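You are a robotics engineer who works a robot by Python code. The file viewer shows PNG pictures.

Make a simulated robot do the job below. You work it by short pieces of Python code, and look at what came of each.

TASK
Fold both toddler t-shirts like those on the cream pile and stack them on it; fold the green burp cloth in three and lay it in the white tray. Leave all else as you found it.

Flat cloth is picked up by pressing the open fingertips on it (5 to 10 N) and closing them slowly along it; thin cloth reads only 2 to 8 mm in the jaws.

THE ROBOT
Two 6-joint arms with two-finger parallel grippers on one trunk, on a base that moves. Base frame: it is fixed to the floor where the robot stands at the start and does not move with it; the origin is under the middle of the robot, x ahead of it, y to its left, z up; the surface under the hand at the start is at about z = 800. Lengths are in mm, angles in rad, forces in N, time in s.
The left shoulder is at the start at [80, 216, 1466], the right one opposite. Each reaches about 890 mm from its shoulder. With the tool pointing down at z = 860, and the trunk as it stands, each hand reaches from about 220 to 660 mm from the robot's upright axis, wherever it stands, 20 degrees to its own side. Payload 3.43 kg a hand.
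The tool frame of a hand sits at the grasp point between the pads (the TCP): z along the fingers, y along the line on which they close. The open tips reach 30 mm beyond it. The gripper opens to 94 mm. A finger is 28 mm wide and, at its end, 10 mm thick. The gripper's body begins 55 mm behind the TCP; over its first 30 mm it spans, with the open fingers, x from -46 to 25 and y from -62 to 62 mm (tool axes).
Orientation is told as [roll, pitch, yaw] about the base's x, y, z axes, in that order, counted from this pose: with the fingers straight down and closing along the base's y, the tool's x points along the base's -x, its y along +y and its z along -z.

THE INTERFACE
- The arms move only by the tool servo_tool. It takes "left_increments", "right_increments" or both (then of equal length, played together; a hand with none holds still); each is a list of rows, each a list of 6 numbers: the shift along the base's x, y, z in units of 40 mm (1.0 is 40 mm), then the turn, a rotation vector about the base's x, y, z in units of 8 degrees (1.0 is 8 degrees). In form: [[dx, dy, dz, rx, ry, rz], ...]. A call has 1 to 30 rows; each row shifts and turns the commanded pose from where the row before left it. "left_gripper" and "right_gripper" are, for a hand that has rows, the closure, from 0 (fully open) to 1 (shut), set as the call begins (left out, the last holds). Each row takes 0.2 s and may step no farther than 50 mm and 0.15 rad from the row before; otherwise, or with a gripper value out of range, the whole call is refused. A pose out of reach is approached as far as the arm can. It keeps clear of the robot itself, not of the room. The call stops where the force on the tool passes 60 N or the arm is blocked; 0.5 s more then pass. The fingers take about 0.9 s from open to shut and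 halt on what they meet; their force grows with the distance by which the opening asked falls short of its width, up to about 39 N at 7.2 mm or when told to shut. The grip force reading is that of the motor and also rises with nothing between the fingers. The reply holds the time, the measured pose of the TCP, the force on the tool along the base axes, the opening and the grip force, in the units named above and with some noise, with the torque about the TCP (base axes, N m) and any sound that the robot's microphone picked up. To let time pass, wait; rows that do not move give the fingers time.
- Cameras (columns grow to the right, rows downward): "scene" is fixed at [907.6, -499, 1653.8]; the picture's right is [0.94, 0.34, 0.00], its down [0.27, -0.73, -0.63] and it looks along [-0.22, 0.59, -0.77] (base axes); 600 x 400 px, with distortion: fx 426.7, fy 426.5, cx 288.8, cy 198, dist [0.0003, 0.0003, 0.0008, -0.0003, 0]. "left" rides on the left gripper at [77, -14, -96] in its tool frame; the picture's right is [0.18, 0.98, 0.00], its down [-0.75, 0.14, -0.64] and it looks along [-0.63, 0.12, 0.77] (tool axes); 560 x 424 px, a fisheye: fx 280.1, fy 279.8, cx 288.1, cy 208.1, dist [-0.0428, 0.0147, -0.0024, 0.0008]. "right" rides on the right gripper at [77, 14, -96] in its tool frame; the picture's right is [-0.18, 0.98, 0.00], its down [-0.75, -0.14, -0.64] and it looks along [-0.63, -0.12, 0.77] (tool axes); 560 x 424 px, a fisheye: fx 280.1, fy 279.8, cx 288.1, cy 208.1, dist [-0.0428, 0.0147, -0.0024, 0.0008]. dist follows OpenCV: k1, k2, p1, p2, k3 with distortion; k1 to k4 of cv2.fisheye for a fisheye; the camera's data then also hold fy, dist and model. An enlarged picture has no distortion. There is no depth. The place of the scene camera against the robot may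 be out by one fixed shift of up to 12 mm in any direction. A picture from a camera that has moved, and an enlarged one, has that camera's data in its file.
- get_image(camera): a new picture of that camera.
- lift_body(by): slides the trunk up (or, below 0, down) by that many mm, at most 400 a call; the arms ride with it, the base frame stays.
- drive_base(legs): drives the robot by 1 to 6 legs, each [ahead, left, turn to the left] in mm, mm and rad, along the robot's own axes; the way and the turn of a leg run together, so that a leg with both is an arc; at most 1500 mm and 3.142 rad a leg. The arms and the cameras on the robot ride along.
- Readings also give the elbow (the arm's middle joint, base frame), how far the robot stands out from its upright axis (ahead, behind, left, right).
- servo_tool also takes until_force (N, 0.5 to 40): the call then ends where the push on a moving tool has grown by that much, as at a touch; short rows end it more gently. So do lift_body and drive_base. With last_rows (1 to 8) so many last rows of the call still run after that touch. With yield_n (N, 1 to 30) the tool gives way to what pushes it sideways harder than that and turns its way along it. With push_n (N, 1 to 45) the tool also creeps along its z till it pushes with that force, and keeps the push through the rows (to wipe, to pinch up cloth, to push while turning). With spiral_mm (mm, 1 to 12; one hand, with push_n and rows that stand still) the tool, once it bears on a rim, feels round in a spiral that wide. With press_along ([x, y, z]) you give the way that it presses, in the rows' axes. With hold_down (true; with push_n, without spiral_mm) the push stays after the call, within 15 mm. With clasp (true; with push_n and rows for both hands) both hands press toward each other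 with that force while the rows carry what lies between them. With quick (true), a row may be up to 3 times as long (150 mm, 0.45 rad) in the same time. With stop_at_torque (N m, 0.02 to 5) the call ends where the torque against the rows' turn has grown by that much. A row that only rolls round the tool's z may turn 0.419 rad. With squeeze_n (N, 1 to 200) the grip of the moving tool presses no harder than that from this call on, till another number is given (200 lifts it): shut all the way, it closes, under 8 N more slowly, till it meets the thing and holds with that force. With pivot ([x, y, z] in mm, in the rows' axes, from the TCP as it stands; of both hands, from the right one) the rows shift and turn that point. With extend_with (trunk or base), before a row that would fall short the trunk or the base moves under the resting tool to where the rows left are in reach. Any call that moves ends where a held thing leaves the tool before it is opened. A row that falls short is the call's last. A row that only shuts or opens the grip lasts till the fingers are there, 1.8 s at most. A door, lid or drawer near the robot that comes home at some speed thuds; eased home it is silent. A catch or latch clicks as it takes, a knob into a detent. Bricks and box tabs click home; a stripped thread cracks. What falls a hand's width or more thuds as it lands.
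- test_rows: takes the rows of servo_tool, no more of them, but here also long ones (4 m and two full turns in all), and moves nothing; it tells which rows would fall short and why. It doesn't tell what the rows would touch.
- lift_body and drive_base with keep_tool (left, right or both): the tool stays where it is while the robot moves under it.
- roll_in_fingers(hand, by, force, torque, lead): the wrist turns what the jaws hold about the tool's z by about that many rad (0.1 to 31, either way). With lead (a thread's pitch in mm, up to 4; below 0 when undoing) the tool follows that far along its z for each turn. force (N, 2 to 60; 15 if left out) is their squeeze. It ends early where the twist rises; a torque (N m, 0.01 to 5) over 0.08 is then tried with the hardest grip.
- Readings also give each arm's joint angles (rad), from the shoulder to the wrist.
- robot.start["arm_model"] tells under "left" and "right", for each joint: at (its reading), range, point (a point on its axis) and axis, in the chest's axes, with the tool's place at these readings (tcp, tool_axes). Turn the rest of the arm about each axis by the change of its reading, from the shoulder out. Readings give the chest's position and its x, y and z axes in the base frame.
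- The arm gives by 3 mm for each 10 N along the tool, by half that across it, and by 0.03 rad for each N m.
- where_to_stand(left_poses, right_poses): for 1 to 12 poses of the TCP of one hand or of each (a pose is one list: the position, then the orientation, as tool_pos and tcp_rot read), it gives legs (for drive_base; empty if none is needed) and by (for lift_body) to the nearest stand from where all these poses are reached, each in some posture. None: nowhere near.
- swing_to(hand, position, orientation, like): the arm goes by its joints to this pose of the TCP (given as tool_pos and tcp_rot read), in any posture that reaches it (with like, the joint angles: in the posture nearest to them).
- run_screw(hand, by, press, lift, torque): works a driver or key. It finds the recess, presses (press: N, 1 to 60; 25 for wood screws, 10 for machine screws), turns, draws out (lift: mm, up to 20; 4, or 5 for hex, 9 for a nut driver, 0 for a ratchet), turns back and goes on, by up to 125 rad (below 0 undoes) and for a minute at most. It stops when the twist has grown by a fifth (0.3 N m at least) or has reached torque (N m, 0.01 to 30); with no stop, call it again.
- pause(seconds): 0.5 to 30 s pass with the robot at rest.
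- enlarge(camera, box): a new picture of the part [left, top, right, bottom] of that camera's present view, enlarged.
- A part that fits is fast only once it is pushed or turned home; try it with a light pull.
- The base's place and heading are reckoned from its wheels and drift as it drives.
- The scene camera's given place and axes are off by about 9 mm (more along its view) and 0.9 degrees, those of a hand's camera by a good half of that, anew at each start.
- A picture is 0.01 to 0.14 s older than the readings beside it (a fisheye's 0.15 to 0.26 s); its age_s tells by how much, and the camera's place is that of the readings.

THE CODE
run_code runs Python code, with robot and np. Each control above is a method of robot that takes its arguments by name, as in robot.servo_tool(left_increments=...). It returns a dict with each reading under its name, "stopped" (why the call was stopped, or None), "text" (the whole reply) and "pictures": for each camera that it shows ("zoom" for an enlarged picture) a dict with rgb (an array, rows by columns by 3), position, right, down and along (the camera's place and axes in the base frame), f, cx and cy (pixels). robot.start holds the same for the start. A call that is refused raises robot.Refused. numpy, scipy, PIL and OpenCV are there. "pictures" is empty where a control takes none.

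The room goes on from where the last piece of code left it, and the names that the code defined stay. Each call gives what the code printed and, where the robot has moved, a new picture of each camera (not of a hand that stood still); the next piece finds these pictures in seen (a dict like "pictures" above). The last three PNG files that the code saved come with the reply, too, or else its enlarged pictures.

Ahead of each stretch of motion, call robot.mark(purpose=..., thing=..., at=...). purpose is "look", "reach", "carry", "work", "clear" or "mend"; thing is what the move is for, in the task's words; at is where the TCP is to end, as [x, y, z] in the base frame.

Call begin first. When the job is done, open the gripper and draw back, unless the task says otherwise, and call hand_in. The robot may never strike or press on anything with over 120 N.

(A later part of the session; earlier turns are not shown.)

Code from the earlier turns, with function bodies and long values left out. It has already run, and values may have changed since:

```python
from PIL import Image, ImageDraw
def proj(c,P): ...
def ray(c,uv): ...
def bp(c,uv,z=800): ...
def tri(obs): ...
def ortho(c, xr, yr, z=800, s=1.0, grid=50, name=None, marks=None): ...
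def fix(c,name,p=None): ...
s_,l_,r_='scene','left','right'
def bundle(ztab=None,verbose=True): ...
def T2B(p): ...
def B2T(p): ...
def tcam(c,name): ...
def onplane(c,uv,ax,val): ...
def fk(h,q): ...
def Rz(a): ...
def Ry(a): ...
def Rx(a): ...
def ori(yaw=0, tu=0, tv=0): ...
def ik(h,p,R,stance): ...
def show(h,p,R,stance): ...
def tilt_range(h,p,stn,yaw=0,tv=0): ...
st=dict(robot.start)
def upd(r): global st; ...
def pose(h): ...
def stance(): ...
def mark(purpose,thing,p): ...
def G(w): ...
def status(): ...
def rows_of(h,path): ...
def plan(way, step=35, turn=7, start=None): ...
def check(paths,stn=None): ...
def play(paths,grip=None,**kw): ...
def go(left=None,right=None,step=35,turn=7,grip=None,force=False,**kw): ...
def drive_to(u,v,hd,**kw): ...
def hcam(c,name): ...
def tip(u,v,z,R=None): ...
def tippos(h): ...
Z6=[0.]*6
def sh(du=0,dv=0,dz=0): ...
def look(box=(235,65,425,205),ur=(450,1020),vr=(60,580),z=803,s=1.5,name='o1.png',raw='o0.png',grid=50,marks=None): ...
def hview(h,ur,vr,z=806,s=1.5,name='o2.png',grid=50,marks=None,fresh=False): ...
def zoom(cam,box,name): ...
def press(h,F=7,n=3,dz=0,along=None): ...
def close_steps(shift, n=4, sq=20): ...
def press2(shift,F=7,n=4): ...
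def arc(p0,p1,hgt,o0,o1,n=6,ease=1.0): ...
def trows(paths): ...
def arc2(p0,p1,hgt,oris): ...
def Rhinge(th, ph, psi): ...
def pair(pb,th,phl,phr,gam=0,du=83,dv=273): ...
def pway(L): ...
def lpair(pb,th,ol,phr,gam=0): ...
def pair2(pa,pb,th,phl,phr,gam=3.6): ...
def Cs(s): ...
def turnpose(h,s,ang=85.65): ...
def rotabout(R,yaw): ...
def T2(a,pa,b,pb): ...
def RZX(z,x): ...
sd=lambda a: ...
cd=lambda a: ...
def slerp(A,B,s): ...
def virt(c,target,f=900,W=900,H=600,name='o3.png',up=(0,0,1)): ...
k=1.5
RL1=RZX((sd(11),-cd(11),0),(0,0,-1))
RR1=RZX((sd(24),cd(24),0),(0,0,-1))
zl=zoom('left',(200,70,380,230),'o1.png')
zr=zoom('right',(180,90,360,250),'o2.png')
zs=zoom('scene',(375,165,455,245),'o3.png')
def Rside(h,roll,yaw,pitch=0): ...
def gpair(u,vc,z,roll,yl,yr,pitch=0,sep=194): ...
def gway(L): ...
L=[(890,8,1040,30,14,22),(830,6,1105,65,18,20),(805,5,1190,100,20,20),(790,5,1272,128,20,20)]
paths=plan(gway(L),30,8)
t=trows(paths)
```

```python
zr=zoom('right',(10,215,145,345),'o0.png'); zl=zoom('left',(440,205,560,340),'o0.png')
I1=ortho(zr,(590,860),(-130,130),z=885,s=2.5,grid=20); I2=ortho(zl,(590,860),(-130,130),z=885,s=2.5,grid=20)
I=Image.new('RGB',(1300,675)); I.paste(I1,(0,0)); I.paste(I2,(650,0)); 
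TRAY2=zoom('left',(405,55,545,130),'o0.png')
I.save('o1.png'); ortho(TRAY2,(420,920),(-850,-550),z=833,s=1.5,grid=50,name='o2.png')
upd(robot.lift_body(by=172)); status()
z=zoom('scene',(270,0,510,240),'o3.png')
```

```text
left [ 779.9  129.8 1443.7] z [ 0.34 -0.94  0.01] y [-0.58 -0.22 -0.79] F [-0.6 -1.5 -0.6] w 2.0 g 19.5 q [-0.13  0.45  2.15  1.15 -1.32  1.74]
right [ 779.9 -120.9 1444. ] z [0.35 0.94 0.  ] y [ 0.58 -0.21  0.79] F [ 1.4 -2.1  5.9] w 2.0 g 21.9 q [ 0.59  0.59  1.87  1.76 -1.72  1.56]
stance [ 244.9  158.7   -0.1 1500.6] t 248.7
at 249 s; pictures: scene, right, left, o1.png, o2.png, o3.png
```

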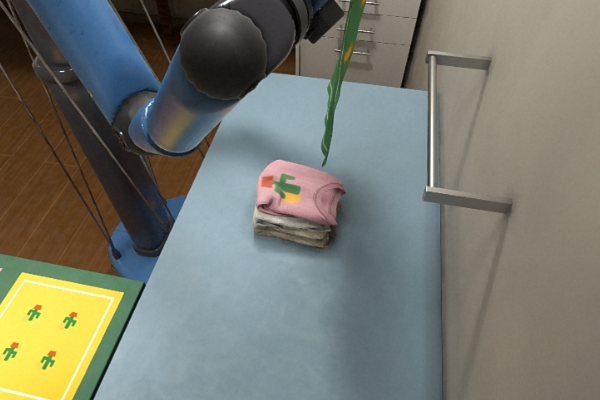

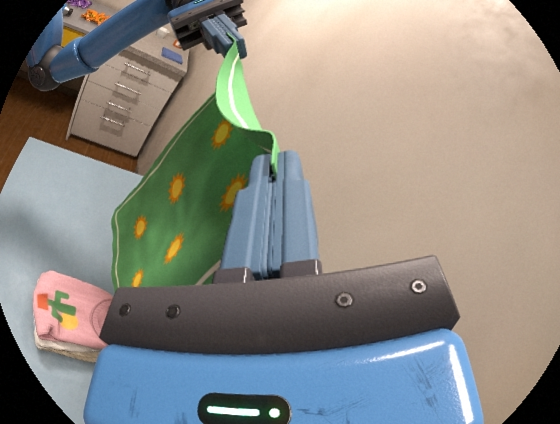

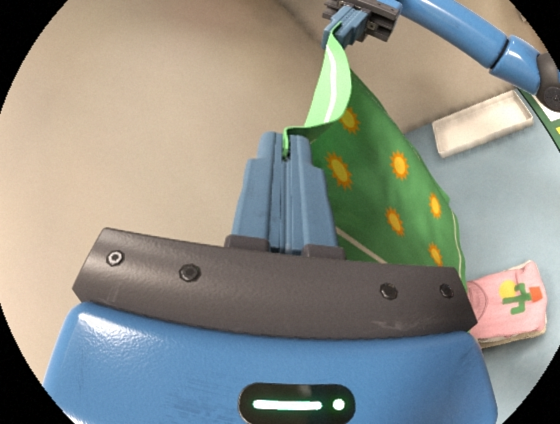

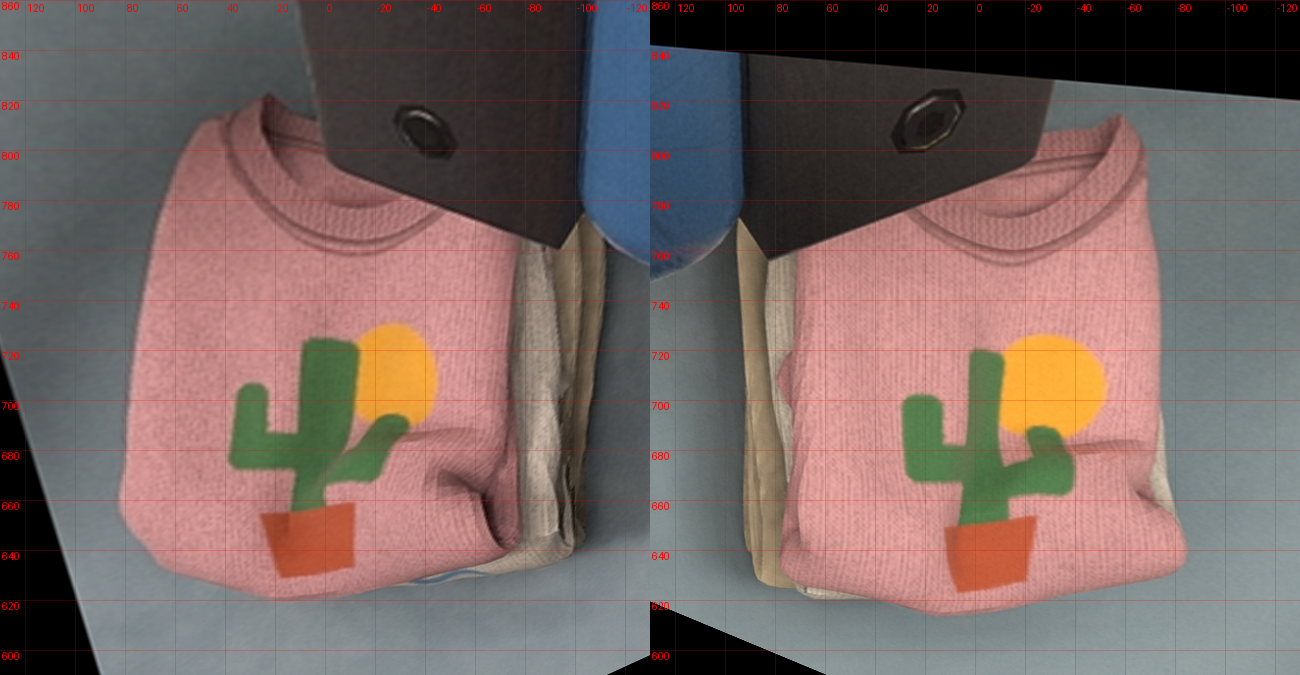

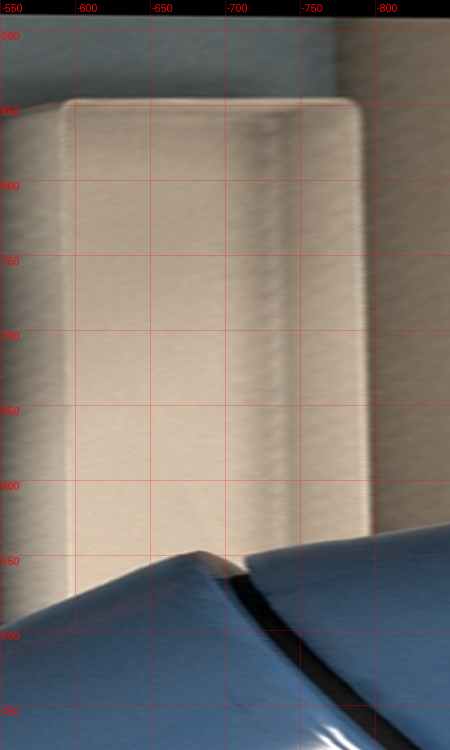

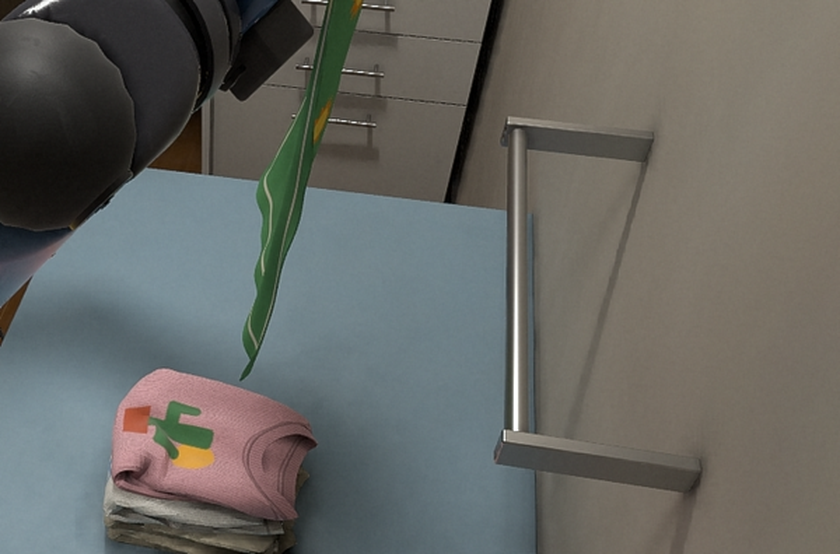

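```python
L=[(740,170,1340,155,14,16,6,199),(620,330,1230,175,6,8,14,200),(500,388,1146,180,2,2,18,200)]
paths=plan(gway(L),38,8); print(check(paths),len(paths['left'])); t=trows(paths)
for h in paths: show(h,*paths[h][-1],stance())
L2=[(530,388,1110,183,3,4,18,200),(640,388,1010,188,5,10,20,200),(770,388,915,195,6,16,22,200),(790,388,895,200,6,16,22,200),(735,388,900,175,5,12,26,200),(670,388,872,125,2,5,40,200),(636,388,816,92,0,0,50,200)]
for H in (1500,1400):
  for a in L2:
    l,r_p=gpair(*a); stn=(245,158.7,0,H); show('left',*l,stn); show('right',*r_p,stn)
if 'every row' in t['text']:
    play(paths); status(); z=zoom('scene',(130,0,340,160),'o3.png')
```

```text
[('left', 8, array([ 676.,  396., 1285.]), ['wrist'], array([ 0.61,  0.22,  2.02,  1.69, -2.03,  1.98])), ('left', 9, array([ 656.,  422., 1268.]), ['wrist'], array([ 0.69,  0.21,  1.99,  1.72, -2.13,  2.  ])), ('left', 10, array([ 634.,  445., 1250.]), ['wrist'], array([ 0.76,  0.19,  1.96,  1.73, -2.22,  2.01])), ('left', 11, array([ 611.,  463., 1233.]), ['wrist'], array([ 0.82,  0.18,  1.94,  1.73, -2.31,  2.  ])), ('left', 12, array([ 586.,  480., 1214.]), ['wrist'], array([ 0.89,  0.15,  1.91,  1.72, -2.4 ,  1.96])), ('left', 13, array([ 559.,  494., 1195.]), ['wrist'], array([ 0.96,  0.13,  1.89,  1.7 , -2.49,  1.91])), ('left', 14, array([ 530.,  507., 1175.]), ['wrist'], array([ 1.04,  0.11,  1.87,  1.65, -2.58,  1.84])), ('left', 15, array([ 499.,  517., 1155.]), ['wrist'], array([ 1.11,  0.08,  1.85,  1.58, -2.67,  1.74]))] 16
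left hand would fall short: row 9, 10, 11, 12, 13, 14, 15, 16 (row 9: joint 5 at its end (1 is at the shoulder); short by 6.0 mm and 0.017 rad; the last pose is in reach with the trunk moved by -400.0 mm; with extend_with the robot looks for a place from which the rows are in reach)
l [ 499.  517. 1155.] d=470 [ 1.11  0.08  1.85  1.58 -2.67  1.74] el [ 354.  433. 1142.] ['wrist']
r [ 499.  259. 1155.] d=350 [-0.63 -0.4   2.29 -1.   -1.1  -2.15] el [ 239. -119. 1152.] []
Traceback (most recent call last):
  File "code90", line 8, in <module>
    l,r_p=gpair(*a); stn=(245,158.7,0,H); show('left',*l,stn); show('right',*r_p,stn)
                                          ~~~~^^^^^^^^^^^^^^^
  File "code12", line 32, in show
    k=ik(h,p,R,stance); print(h[0],np.round(p),'d=%.0f'%k['d'],k['q'],'el',k['elbow'].round(),k['bad'])
  File "code12", line 16, in ik
    c=np.clip((d*d-L1*L1-L2*L2)/(2*L1*L2),-1,1); e=np.arccos(c)
                         ~~^~~
TypeError: can't multiply sequence by non-int of type 'list'
at 251 s; pictures: scene
```

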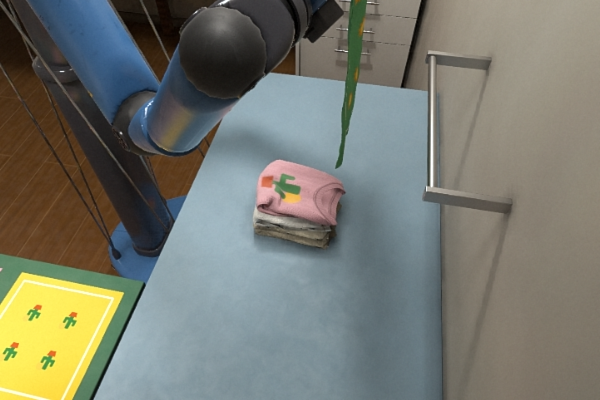

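```python
L1=np.hypot(37,362.3); L2=np.hypot(37,317.6)
WA=[(790,330,1290,160,16,16,5,199),(835,385,1150,176,12,12,10,200)]
WB=[(800,385,1105,172,12,12,12,200),(690,385,1015,168,14,14,16,200),(570,385,925,162,18,18,22,200),(525,385,885,155,20,20,24,200),(580,385,900,185,14,14,26,200),(640,385,872,225,6,6,38,200),(675,385,816,255,0,0,50,200)]
for H in (1500,1420):
  for a in WA+WB:
    l,r_p=gpair(*a); stn=(170,375,0,H); show('left',*l,stn)
```

```text
l [ 782.  458. 1293.] d=516 [ 0.13  0.43  1.65  1.42 -1.49  1.75] el [ 433.  615. 1186.] []
l [ 829.  514. 1155.] d=631 [ 0.22  0.59  1.01  1.4  -1.59  1.53] el [ 476.  642. 1219.] []
l [ 794.  514. 1111.] d=622 [ 0.23  0.48  1.08  1.36 -1.59  1.41] el [ 444.  637. 1195.] []
l [ 683.  513. 1023.] d=582 [ 0.29  0.15  1.33  1.29 -1.58  1.26] el [ 335.  616. 1147.] []
l [561. 511. 936.] d=558 [ 0.38 -0.16  1.45  1.18 -1.53  0.97] el [ 229.  582. 1137.] []
l [516. 511. 897.] d=565 [ 0.44 -0.25  1.42  1.15 -1.49  0.73] el [ 201.  568. 1140.] []
l [573. 511. 913.] d=579 [ 0.34 -0.09  1.34  1.11 -1.52  1.34] el [ 255.  592. 1136.] []
l [638. 509. 890.] d=614 [ 0.21  0.14  1.13  0.91 -1.47  2.05] el [ 335.  609. 1146.] []
l [675. 504. 839.] d=661 [ 0.11  0.36  0.74  0.73 -1.28  2.49] el [ 411.  608. 1174.] []
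l [ 782.  458. 1293.] d=492 [ 0.13  0.54  1.76  1.41 -1.52  1.96] el [ 465.  620. 1128.] []
l [ 829.  514. 1155.] d=596 [ 0.22  0.6   1.24  1.41 -1.63  1.77] el [ 479.  642. 1142.] []
l [ 794.  514. 1111.] d=581 [ 0.23  0.48  1.33  1.37 -1.64  1.66] el [ 443.  637. 1115.] []
l [ 683.  513. 1023.] d=527 [ 0.29  0.13  1.6   1.3  -1.66  1.51] el [ 329.  614. 1065.] []
l [561. 511. 936.] d=490 [ 0.38 -0.22  1.77  1.18 -1.62  1.21] el [ 209.  574. 1058.] []
l [516. 511. 897.] d=493 [ 0.44 -0.34  1.75  1.14 -1.59  0.96] el [ 173.  554. 1066.] []
l [573. 511. 913.] d=512 [ 0.34 -0.15  1.67  1.11 -1.64  1.57] el [ 232.  584. 1056.] []
l [638. 509. 890.] d=554 [ 0.21  0.07  1.48  0.9  -1.64  2.27] el [ 311.  604. 1061.] []
l [675. 504. 839.] d=602 [ 0.11  0.23  1.21  0.69 -1.54  2.71] el [ 367.  603. 1075.] []
at 251 s; pictures: none, as the robot has not moved
```

```python
mark('carry','green burp cloth',(520,511,897))
upd(robot.drive_base(legs=[[-62,60,0.0],[-12,156,0.0]])); status()
paths=plan(gway([(775,320,1300,158,16,16,5,199),(835,380,1150,176,12,12,10,200)]),38,8); print(check(paths)); t=trows(paths)
if 'every row' in t['text']:
    play(paths); status(); z=zoom('scene',(250,0,430,130),'o3.png')
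```

```text
left [ 705.6  340.9 1444.6] z [ 0.35 -0.94  0.  ] y [-0.58 -0.22 -0.79] F [ 0.5 -1.3  1.6] w 2.0 g 19.8 q [-0.13  0.45  2.15  1.15 -1.32  1.74]
right [ 705.6   90.7 1444.3] z [0.35 0.94 0.01] y [ 0.57 -0.22  0.79] F [ 1.6 -1.5  5.8] w 2.0 g 21.7 q [ 0.59  0.59  1.87  1.76 -1.71  1.57]
stance [ 170.8  369.1   -0.  1500.6] t 253.7
[]
every row is in reach
left [ 828.9  512.1 1154.8] z [ 0.21 -0.96 -0.17] y [-0.98 -0.2  -0.07] F [ 0.  -0.7  1.3] w 2.0 g 19.5 q [ 0.22  0.58  1.02  1.4  -1.58  1.53]
right [ 829.4  255.  1156. ] z [ 0.2   0.96 -0.18] y [ 0.98 -0.19  0.07] F [ 2. -2.  5.] w 2.0 g 22.4 q [ 0.18  0.57  1.04  1.39 -1.55  1.55]
stance [ 171.1  372.4   -0.  1500.6] t 256.3
at 256 s; pictures: scene, right, left, o3.png
```

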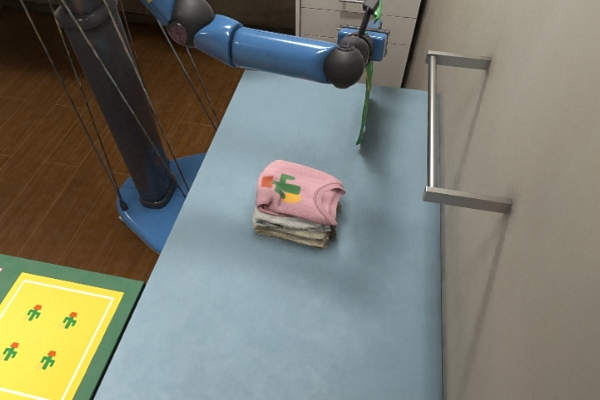

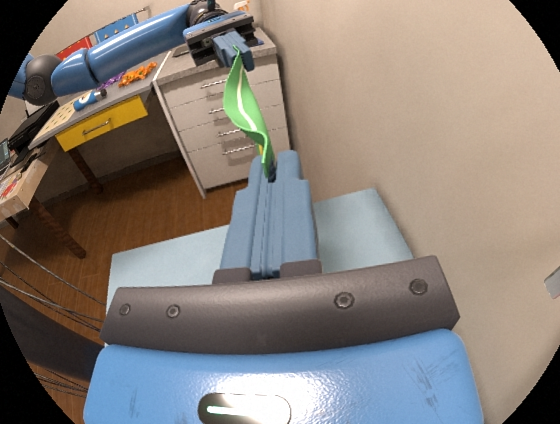

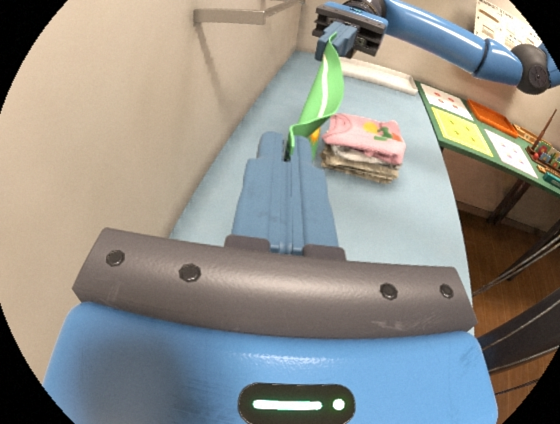

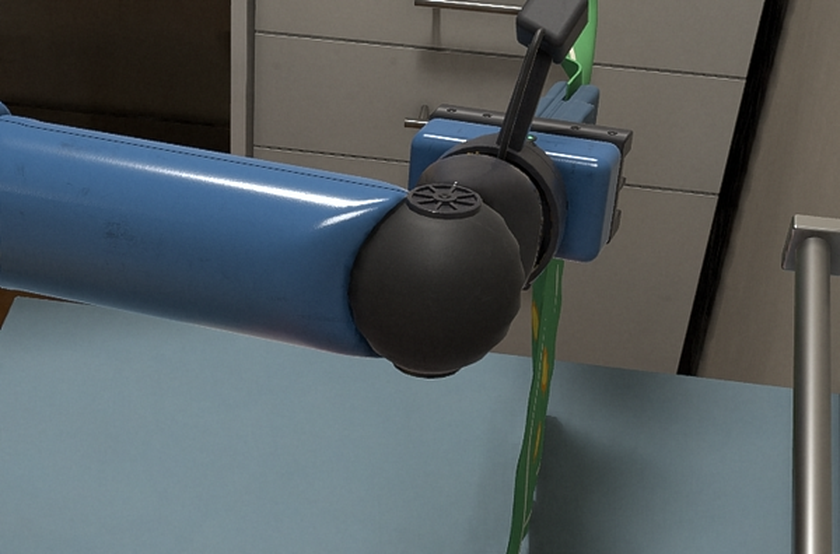

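```python
zl=zoom('left',(305,95,425,195),'o2.png')
go(**gway([(808,383,1116,172,11,11,12,202),(690,383,1015,168,12,12,16,203),(570,383,922,160,13,13,20,203),(512,383,872,148,14,14,24,203)]),step=28,turn=7)
status(); c=look(box=(215,50,395,175),ur=(430,900),vr=(200,580),z=801,s=2,grid=25)
```

```text
left [504.6 510.7 883.3] z [ 0.21 -0.89 -0.4 ] y [-0.88  0.01 -0.48] F [ 0.1 -5.5  2.8] w 2.0 g 19.7 q [ 0.46 -0.2   1.31  1.1  -1.58  0.51]
right [504.1 255.2 883.4] z [ 0.22  0.89 -0.4 ] y [0.87 0.   0.49] F [2.4 2.  3.9] w 2.0 g 21.7 q [ 0.38 -0.22  1.33  1.14 -1.51  0.54]
stance [ 170.6  372.5   -0.  1500.6] t 262.9
at 263 s; pictures: scene, right, left, o2.png, o0.png, o1.png
```

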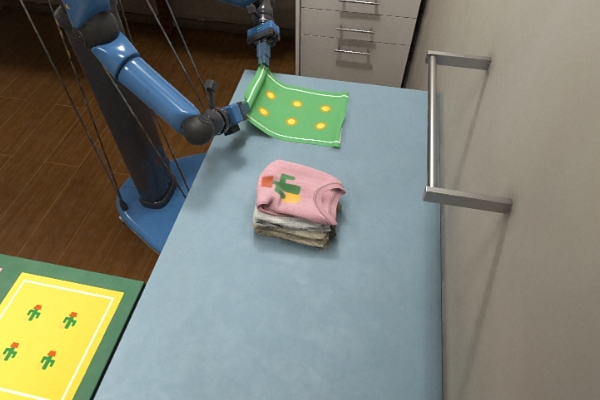

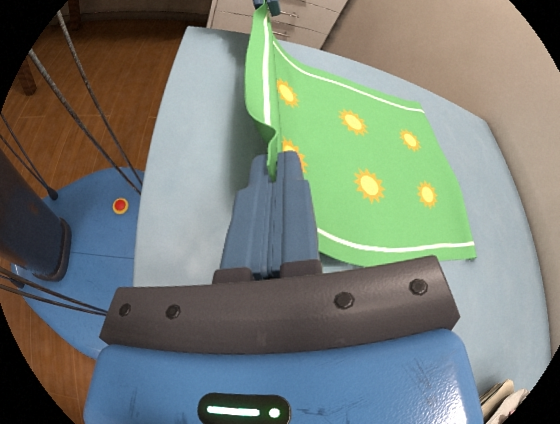

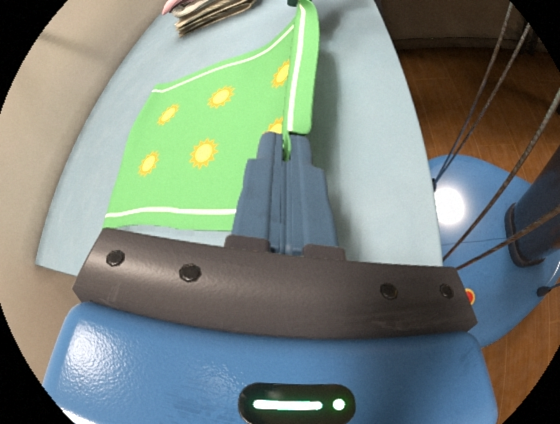

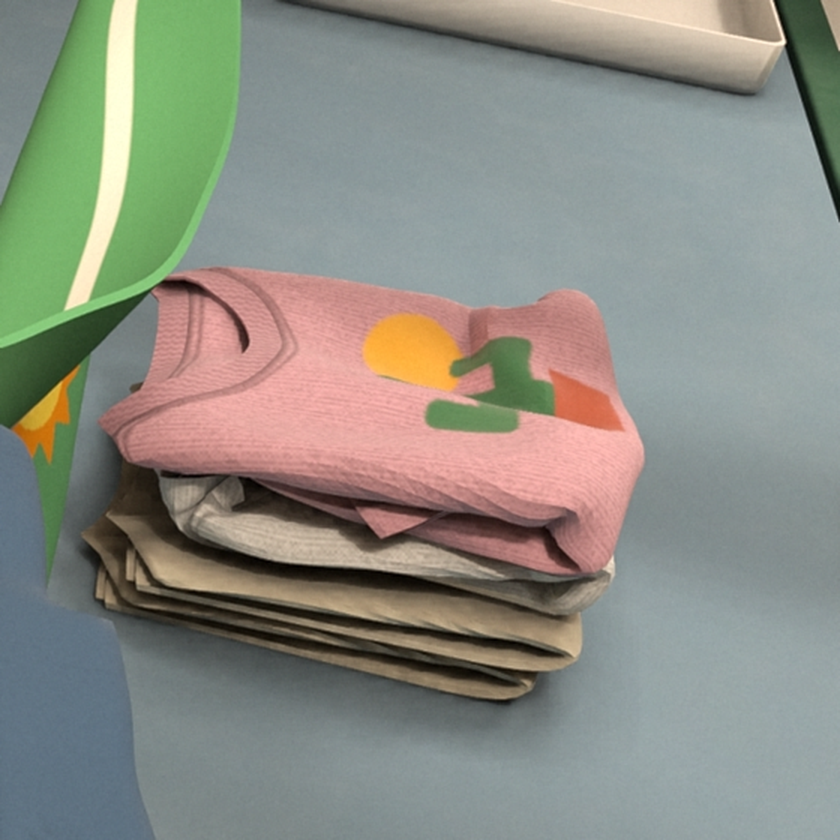

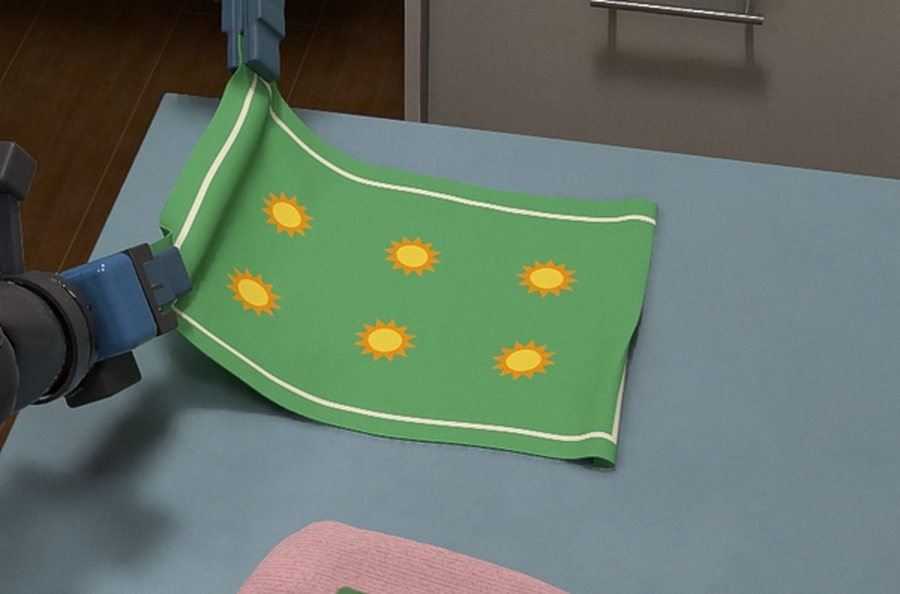

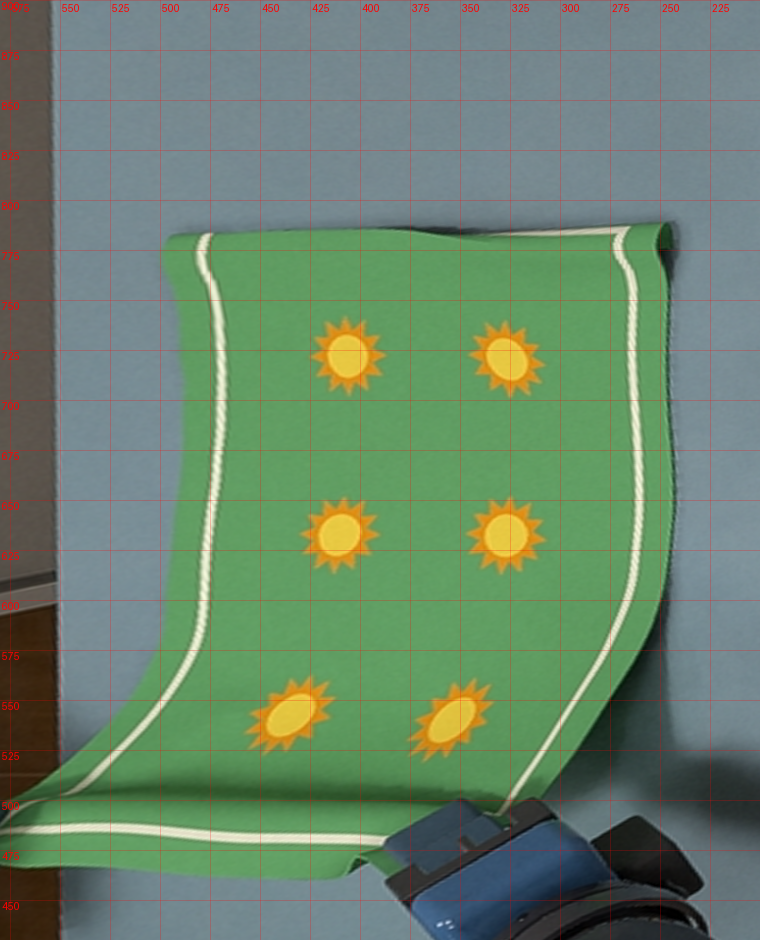

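```python
paths=plan(gway([(470,383,856,142,13,13,26,204),(440,383,848,138,12,12,28,204)]),30,7); print(check(paths)); t=trows(paths)
if 'every row' in t['text']:
    mark('mend','green burp cloth',paths['left'][-1][0])
    play(paths); status(); c=look(box=(195,50,375,175),ur=(400,870),vr=(200,580),z=801,s=2,grid=25)
```

```text
[]
left hand would fall short: row 3 (row 3: the arm would meet the robot's body; short by 18.0 mm and 0.052 rad; the last pose is in reach with the trunk moved by -750.0 mm; with extend_with the robot looks for a place from which the rows are in reach)
right hand would fall short: row 3 (row 3: the arm would meet the robot's body; short by 9.0 mm and 0.035 rad; the last pose is in reach with the trunk moved by -800.0 mm; with extend_with the robot looks for a place from which the rows are in reach)
at 263 s; pictures: scene
```

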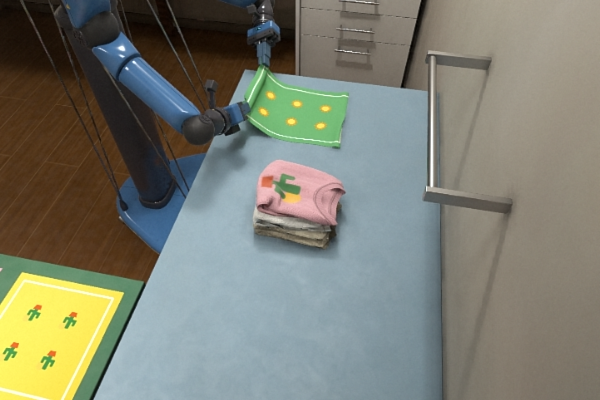

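```python
paths=plan(gway([(475,383,858,138,9,9,33,204),(440,383,850,128,5,5,42,204)]),30,7); print(check(paths)); t=trows(paths)
if 'every row' in t['text']:
    mark('mend','green burp cloth',paths['left'][-1][0])
    play(paths); status(); c=look(box=(195,50,375,175),ur=(400,870),vr=(200,580),z=801,s=2,grid=25)
```

```text
[]
every row is in reach
left [438.3 506.6 870.2] z [ 0.07 -0.74 -0.67] y [-0.66  0.47 -0.59] F [ 0.6 -5.7  0.2] w 2.0 g 19.8 q [ 0.39 -0.38  1.6   0.79 -1.55  0.21]
right [438.  259.  869.3] z [ 0.07  0.74 -0.67] y [0.66 0.47 0.58] F [3.4 3.3 3.5] w 2.0 g 21.7 q [ 0.28 -0.39  1.61  0.82 -1.47  0.28]
stance [ 171.1  372.5   -0.  1500.6] t 264.7
at 265 s; pictures: scene, right, left, o0.png, o1.png
```

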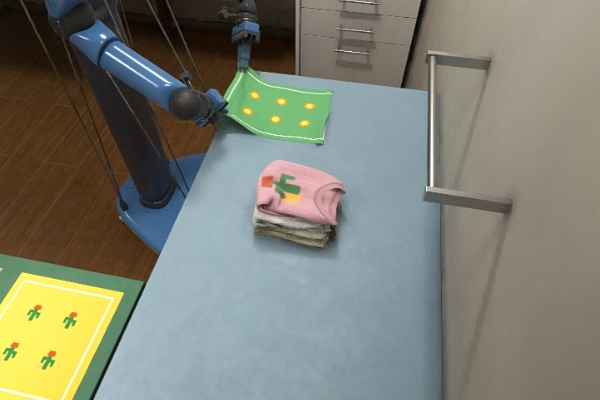

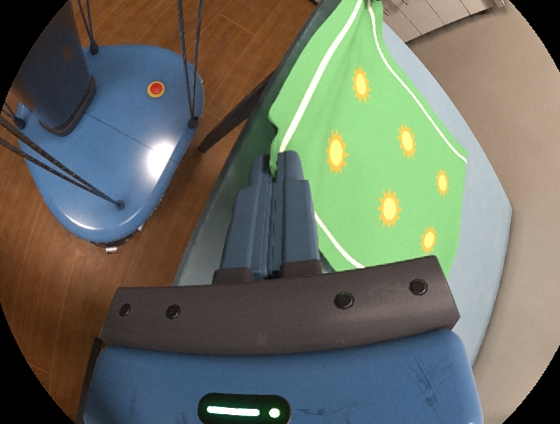

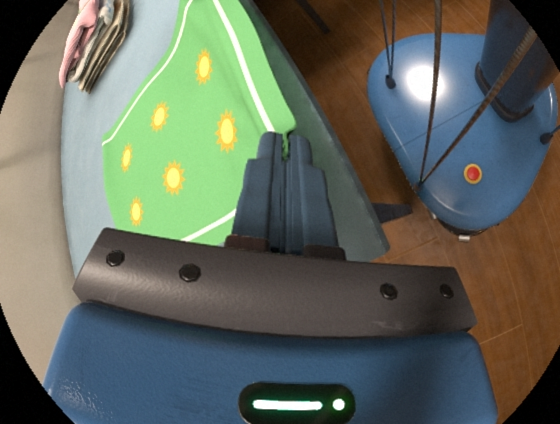

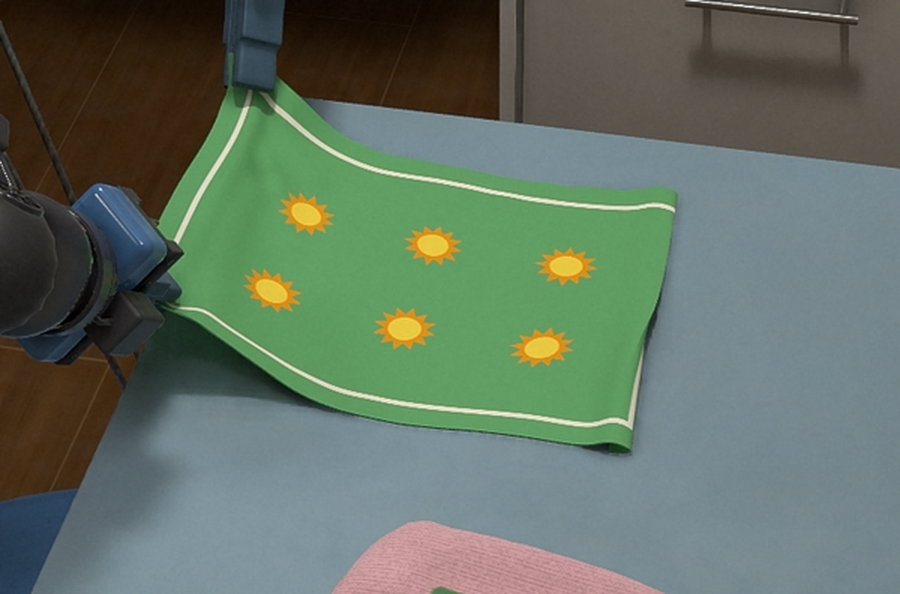

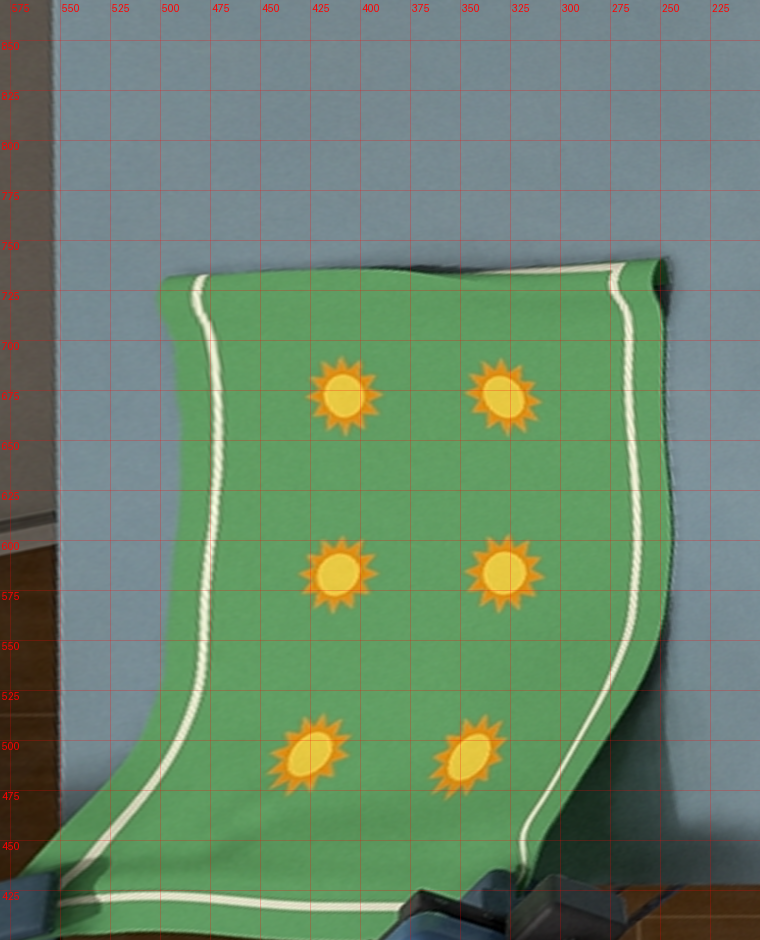

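```python
up=[(540,383,940,155,12,12,24,203),(720,383,1090,172,12,12,14,202),(835,383,1178,178,11,11,10,202)]
paths=plan(gway(up),34,8); print(check(paths)); t=trows(paths)
assert 'every row' in t['text']
play(paths); upd(robot.pause(seconds=1.0))
z=zoom('scene',(300,70,420,170),'o3.png')
```

```text
[]
every row is in reach
at 270 s; pictures: scene, right, left, o3.png
```

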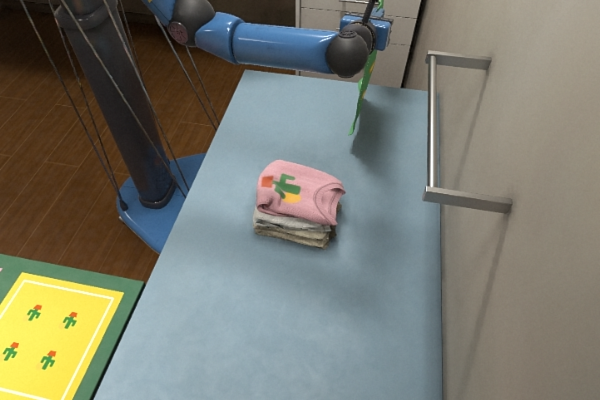

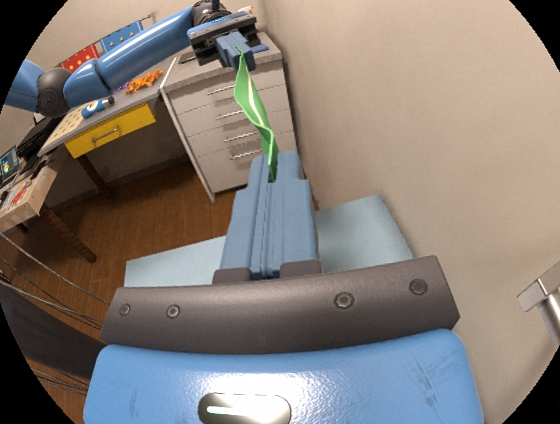

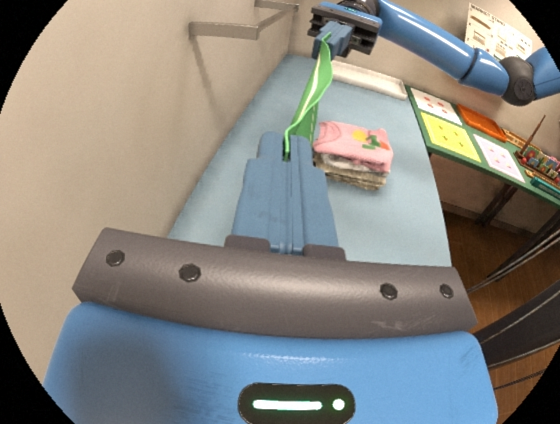

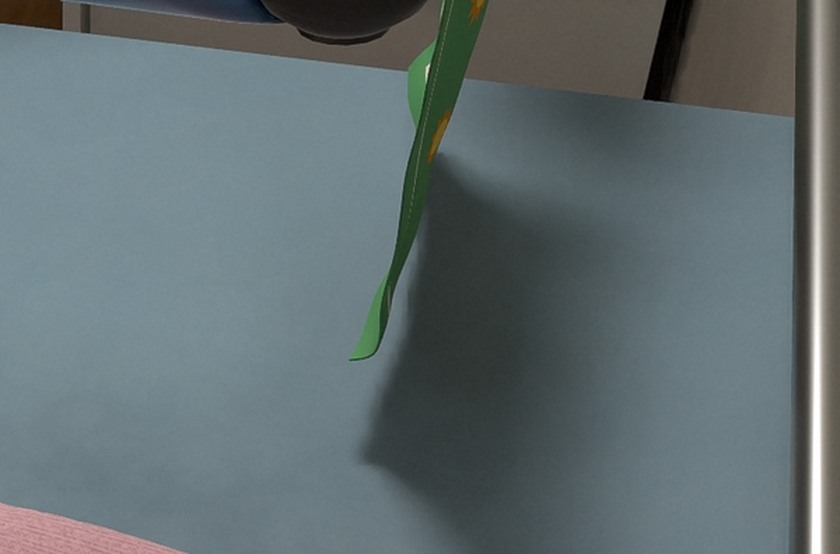

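```python
W=[(680,383,1180,180,14,14,16,202),(530,383,1178,180,14,14,24,202)]
paths=plan(gway(W),30,8); print(check(paths)); t=trows(paths)
W2=[(560,383,1138,183,14,14,24,202),(630,383,1075,187,13,13,22,202),(715,383,1000,190,12,12,22,203)]
p2=plan(gway(W2),28,8,start={h:p[-1] for h,p in paths.items()}); print(check(p2))
for a in [W2[-1],(840,383,885,200,12,12,24,203),(770,383,900,165,8,8,30,203),(690,383,816,92,0,0,50,203)]:
    l,r_p=gpair(*a); show('left',*l,(171,372.5,0,1335))
assert 'every row' in t['text']
play(paths); upd(robot.pause(seconds=0.8))
play(p2); status()
c=look(box=(215,40,395,165),ur=(430,900),vr=(200,580),z=801,s=2,grid=25)
```

```text
[]
every row is in reach
[]
l [ 709.  512. 1011.] d=499 [ 0.26  0.26  1.73  1.23 -1.76  2.12] el [374. 620. 994.] []
l [834. 511. 897.] d=658 [ 0.19  0.64  0.77  1.16 -1.49  1.78] el [ 493.  636. 1068.] []
l [766. 510. 915.] d=593 [ 0.2   0.42  1.26  1.05 -1.68  1.38] el [ 428.  623. 1019.] []
l [690. 504. 839.] d=557 [ 0.11  0.24  1.46  0.71 -1.74  0.04] el [372. 601. 992.] []
left [ 711.3  511.6 1010.3] z [ 0.19 -0.91 -0.37] y [-0.95 -0.26  0.16] F [-1.4 -1.3  1.6] w 2.0 g 20.0 q [ 0.26  0.24  1.22  1.19 -1.58  1.62]
right [ 711.6  254.5 1010.8] z [ 0.2   0.9  -0.38] y [ 0.95 -0.27 -0.15] F [ 1.3 -0.9  5.3] w 2.0 g 22.1 q [ 0.21  0.22  1.25  1.19 -1.53  1.65]
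stance [ 171.5  372.5   -0.  1500.6] t 280.2
at 280 s; pictures: scene, right, left, o0.png, o1.png
```

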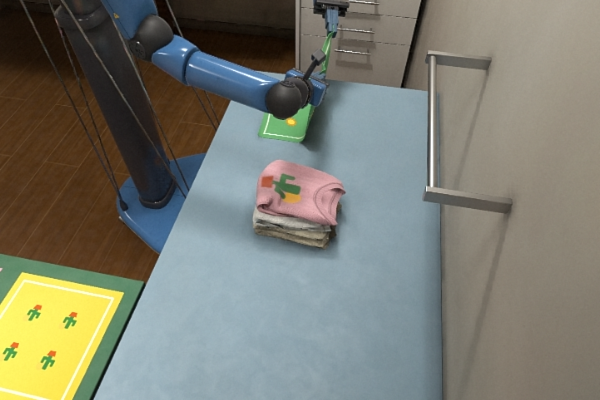

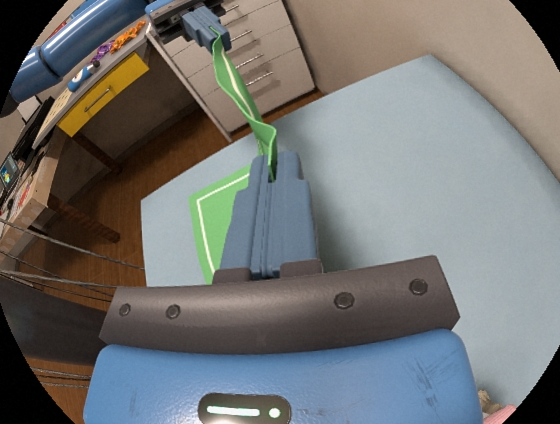

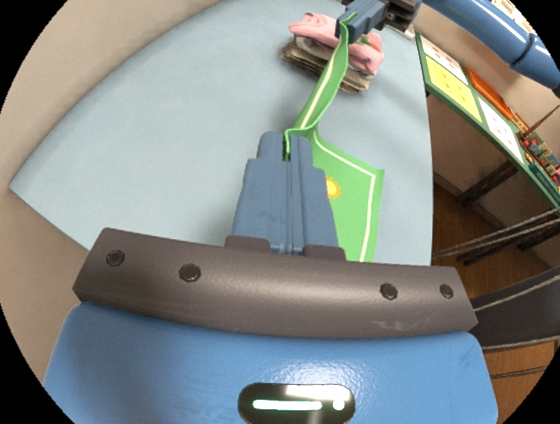

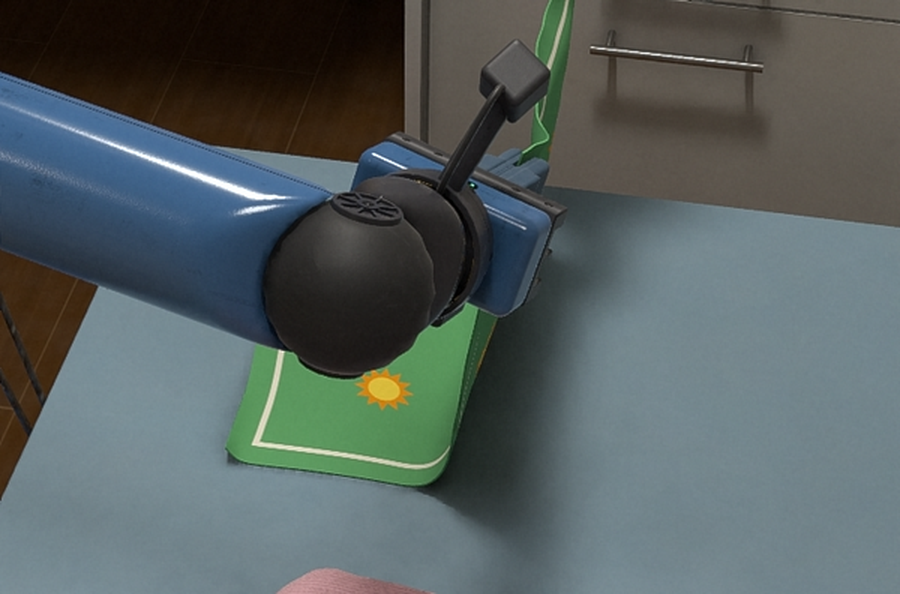

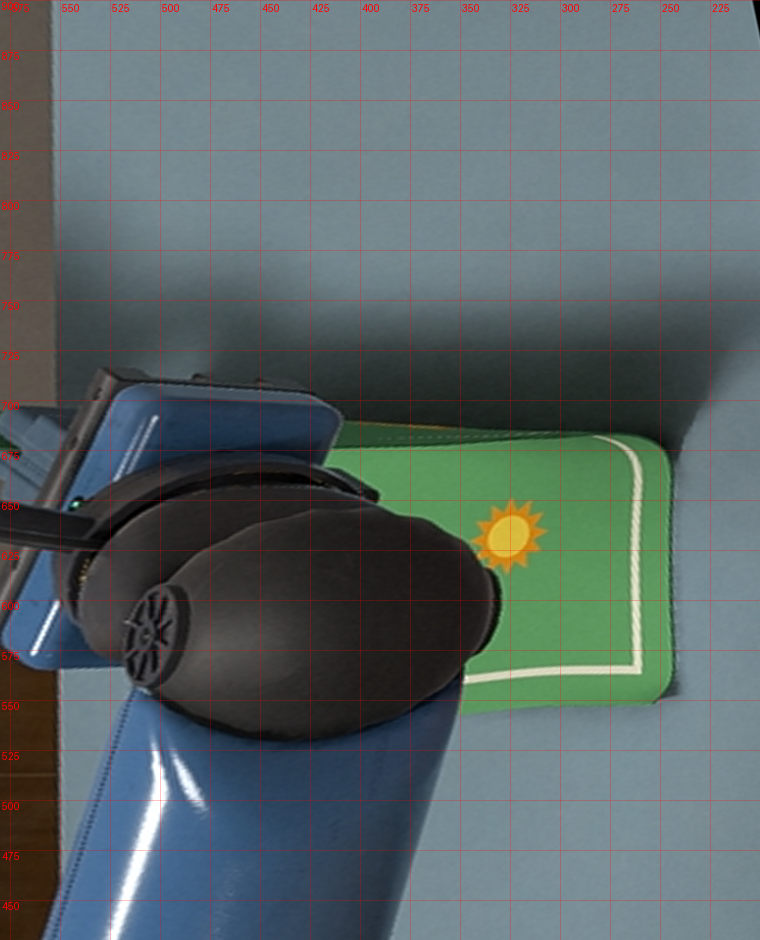

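```python
cr=hcam(seen['right'],r_); cl=hcam(seen['left'],l_)
print('table corner',bp(cr,(141,200),800),'far',bp(cr,(430,54),800),bp(cl,(9,187),800))
print('cloth near L',bp(cr,(198,200),802),'near R',bp(cl,(374,176),802),'scene',bp(c,(256/1.5,443/1.5),802))
mark('work','green burp cloth',(690,504,839))
upd(robot.lift_body(by=-160,keep_tool='both'))
go(**gway([(780,383,935,195,12,12,23,204),(832,383,886,200,12,12,24,204)]),step=26,turn=7); status()
c=look(box=(235,50,415,175),ur=(480,930),vr=(200,580),z=801,s=2,grid=25)
cl=hview('left',(480,930),(200,580),z=801,s=2,name='o2.png',grid=25)
```

```text
table corner [428.86 547.55 800.  ] far [1056.17  547.98  800.  ] [1054.71  555.07  800.  ]
cloth near L [560.2  468.48 802.  ] near R [563.37 258.95 802.  ] scene [566.38 260.38 802.  ]
left [825.2 510.8 898.4] z [ 0.19 -0.89 -0.41] y [-0.89 -0.33  0.31] F [-0.7  0.1  0.3] w 2.0 g 19.9 q [ 0.2   0.6   0.83  1.15 -1.5   1.8 ]
right [825.2 254.2 897.4] z [ 0.19  0.89 -0.41] y [ 0.89 -0.33 -0.32] F [ 1.6 -1.7  4.5] w 2.0 g 22.2 q [ 0.16  0.59  0.84  1.16 -1.47  1.82]
stance [ 171.5  372.5   -0.  1341.6] t 285.8
at 286 s; pictures: scene, right, left, o0.png, o1.png, o2.png
```

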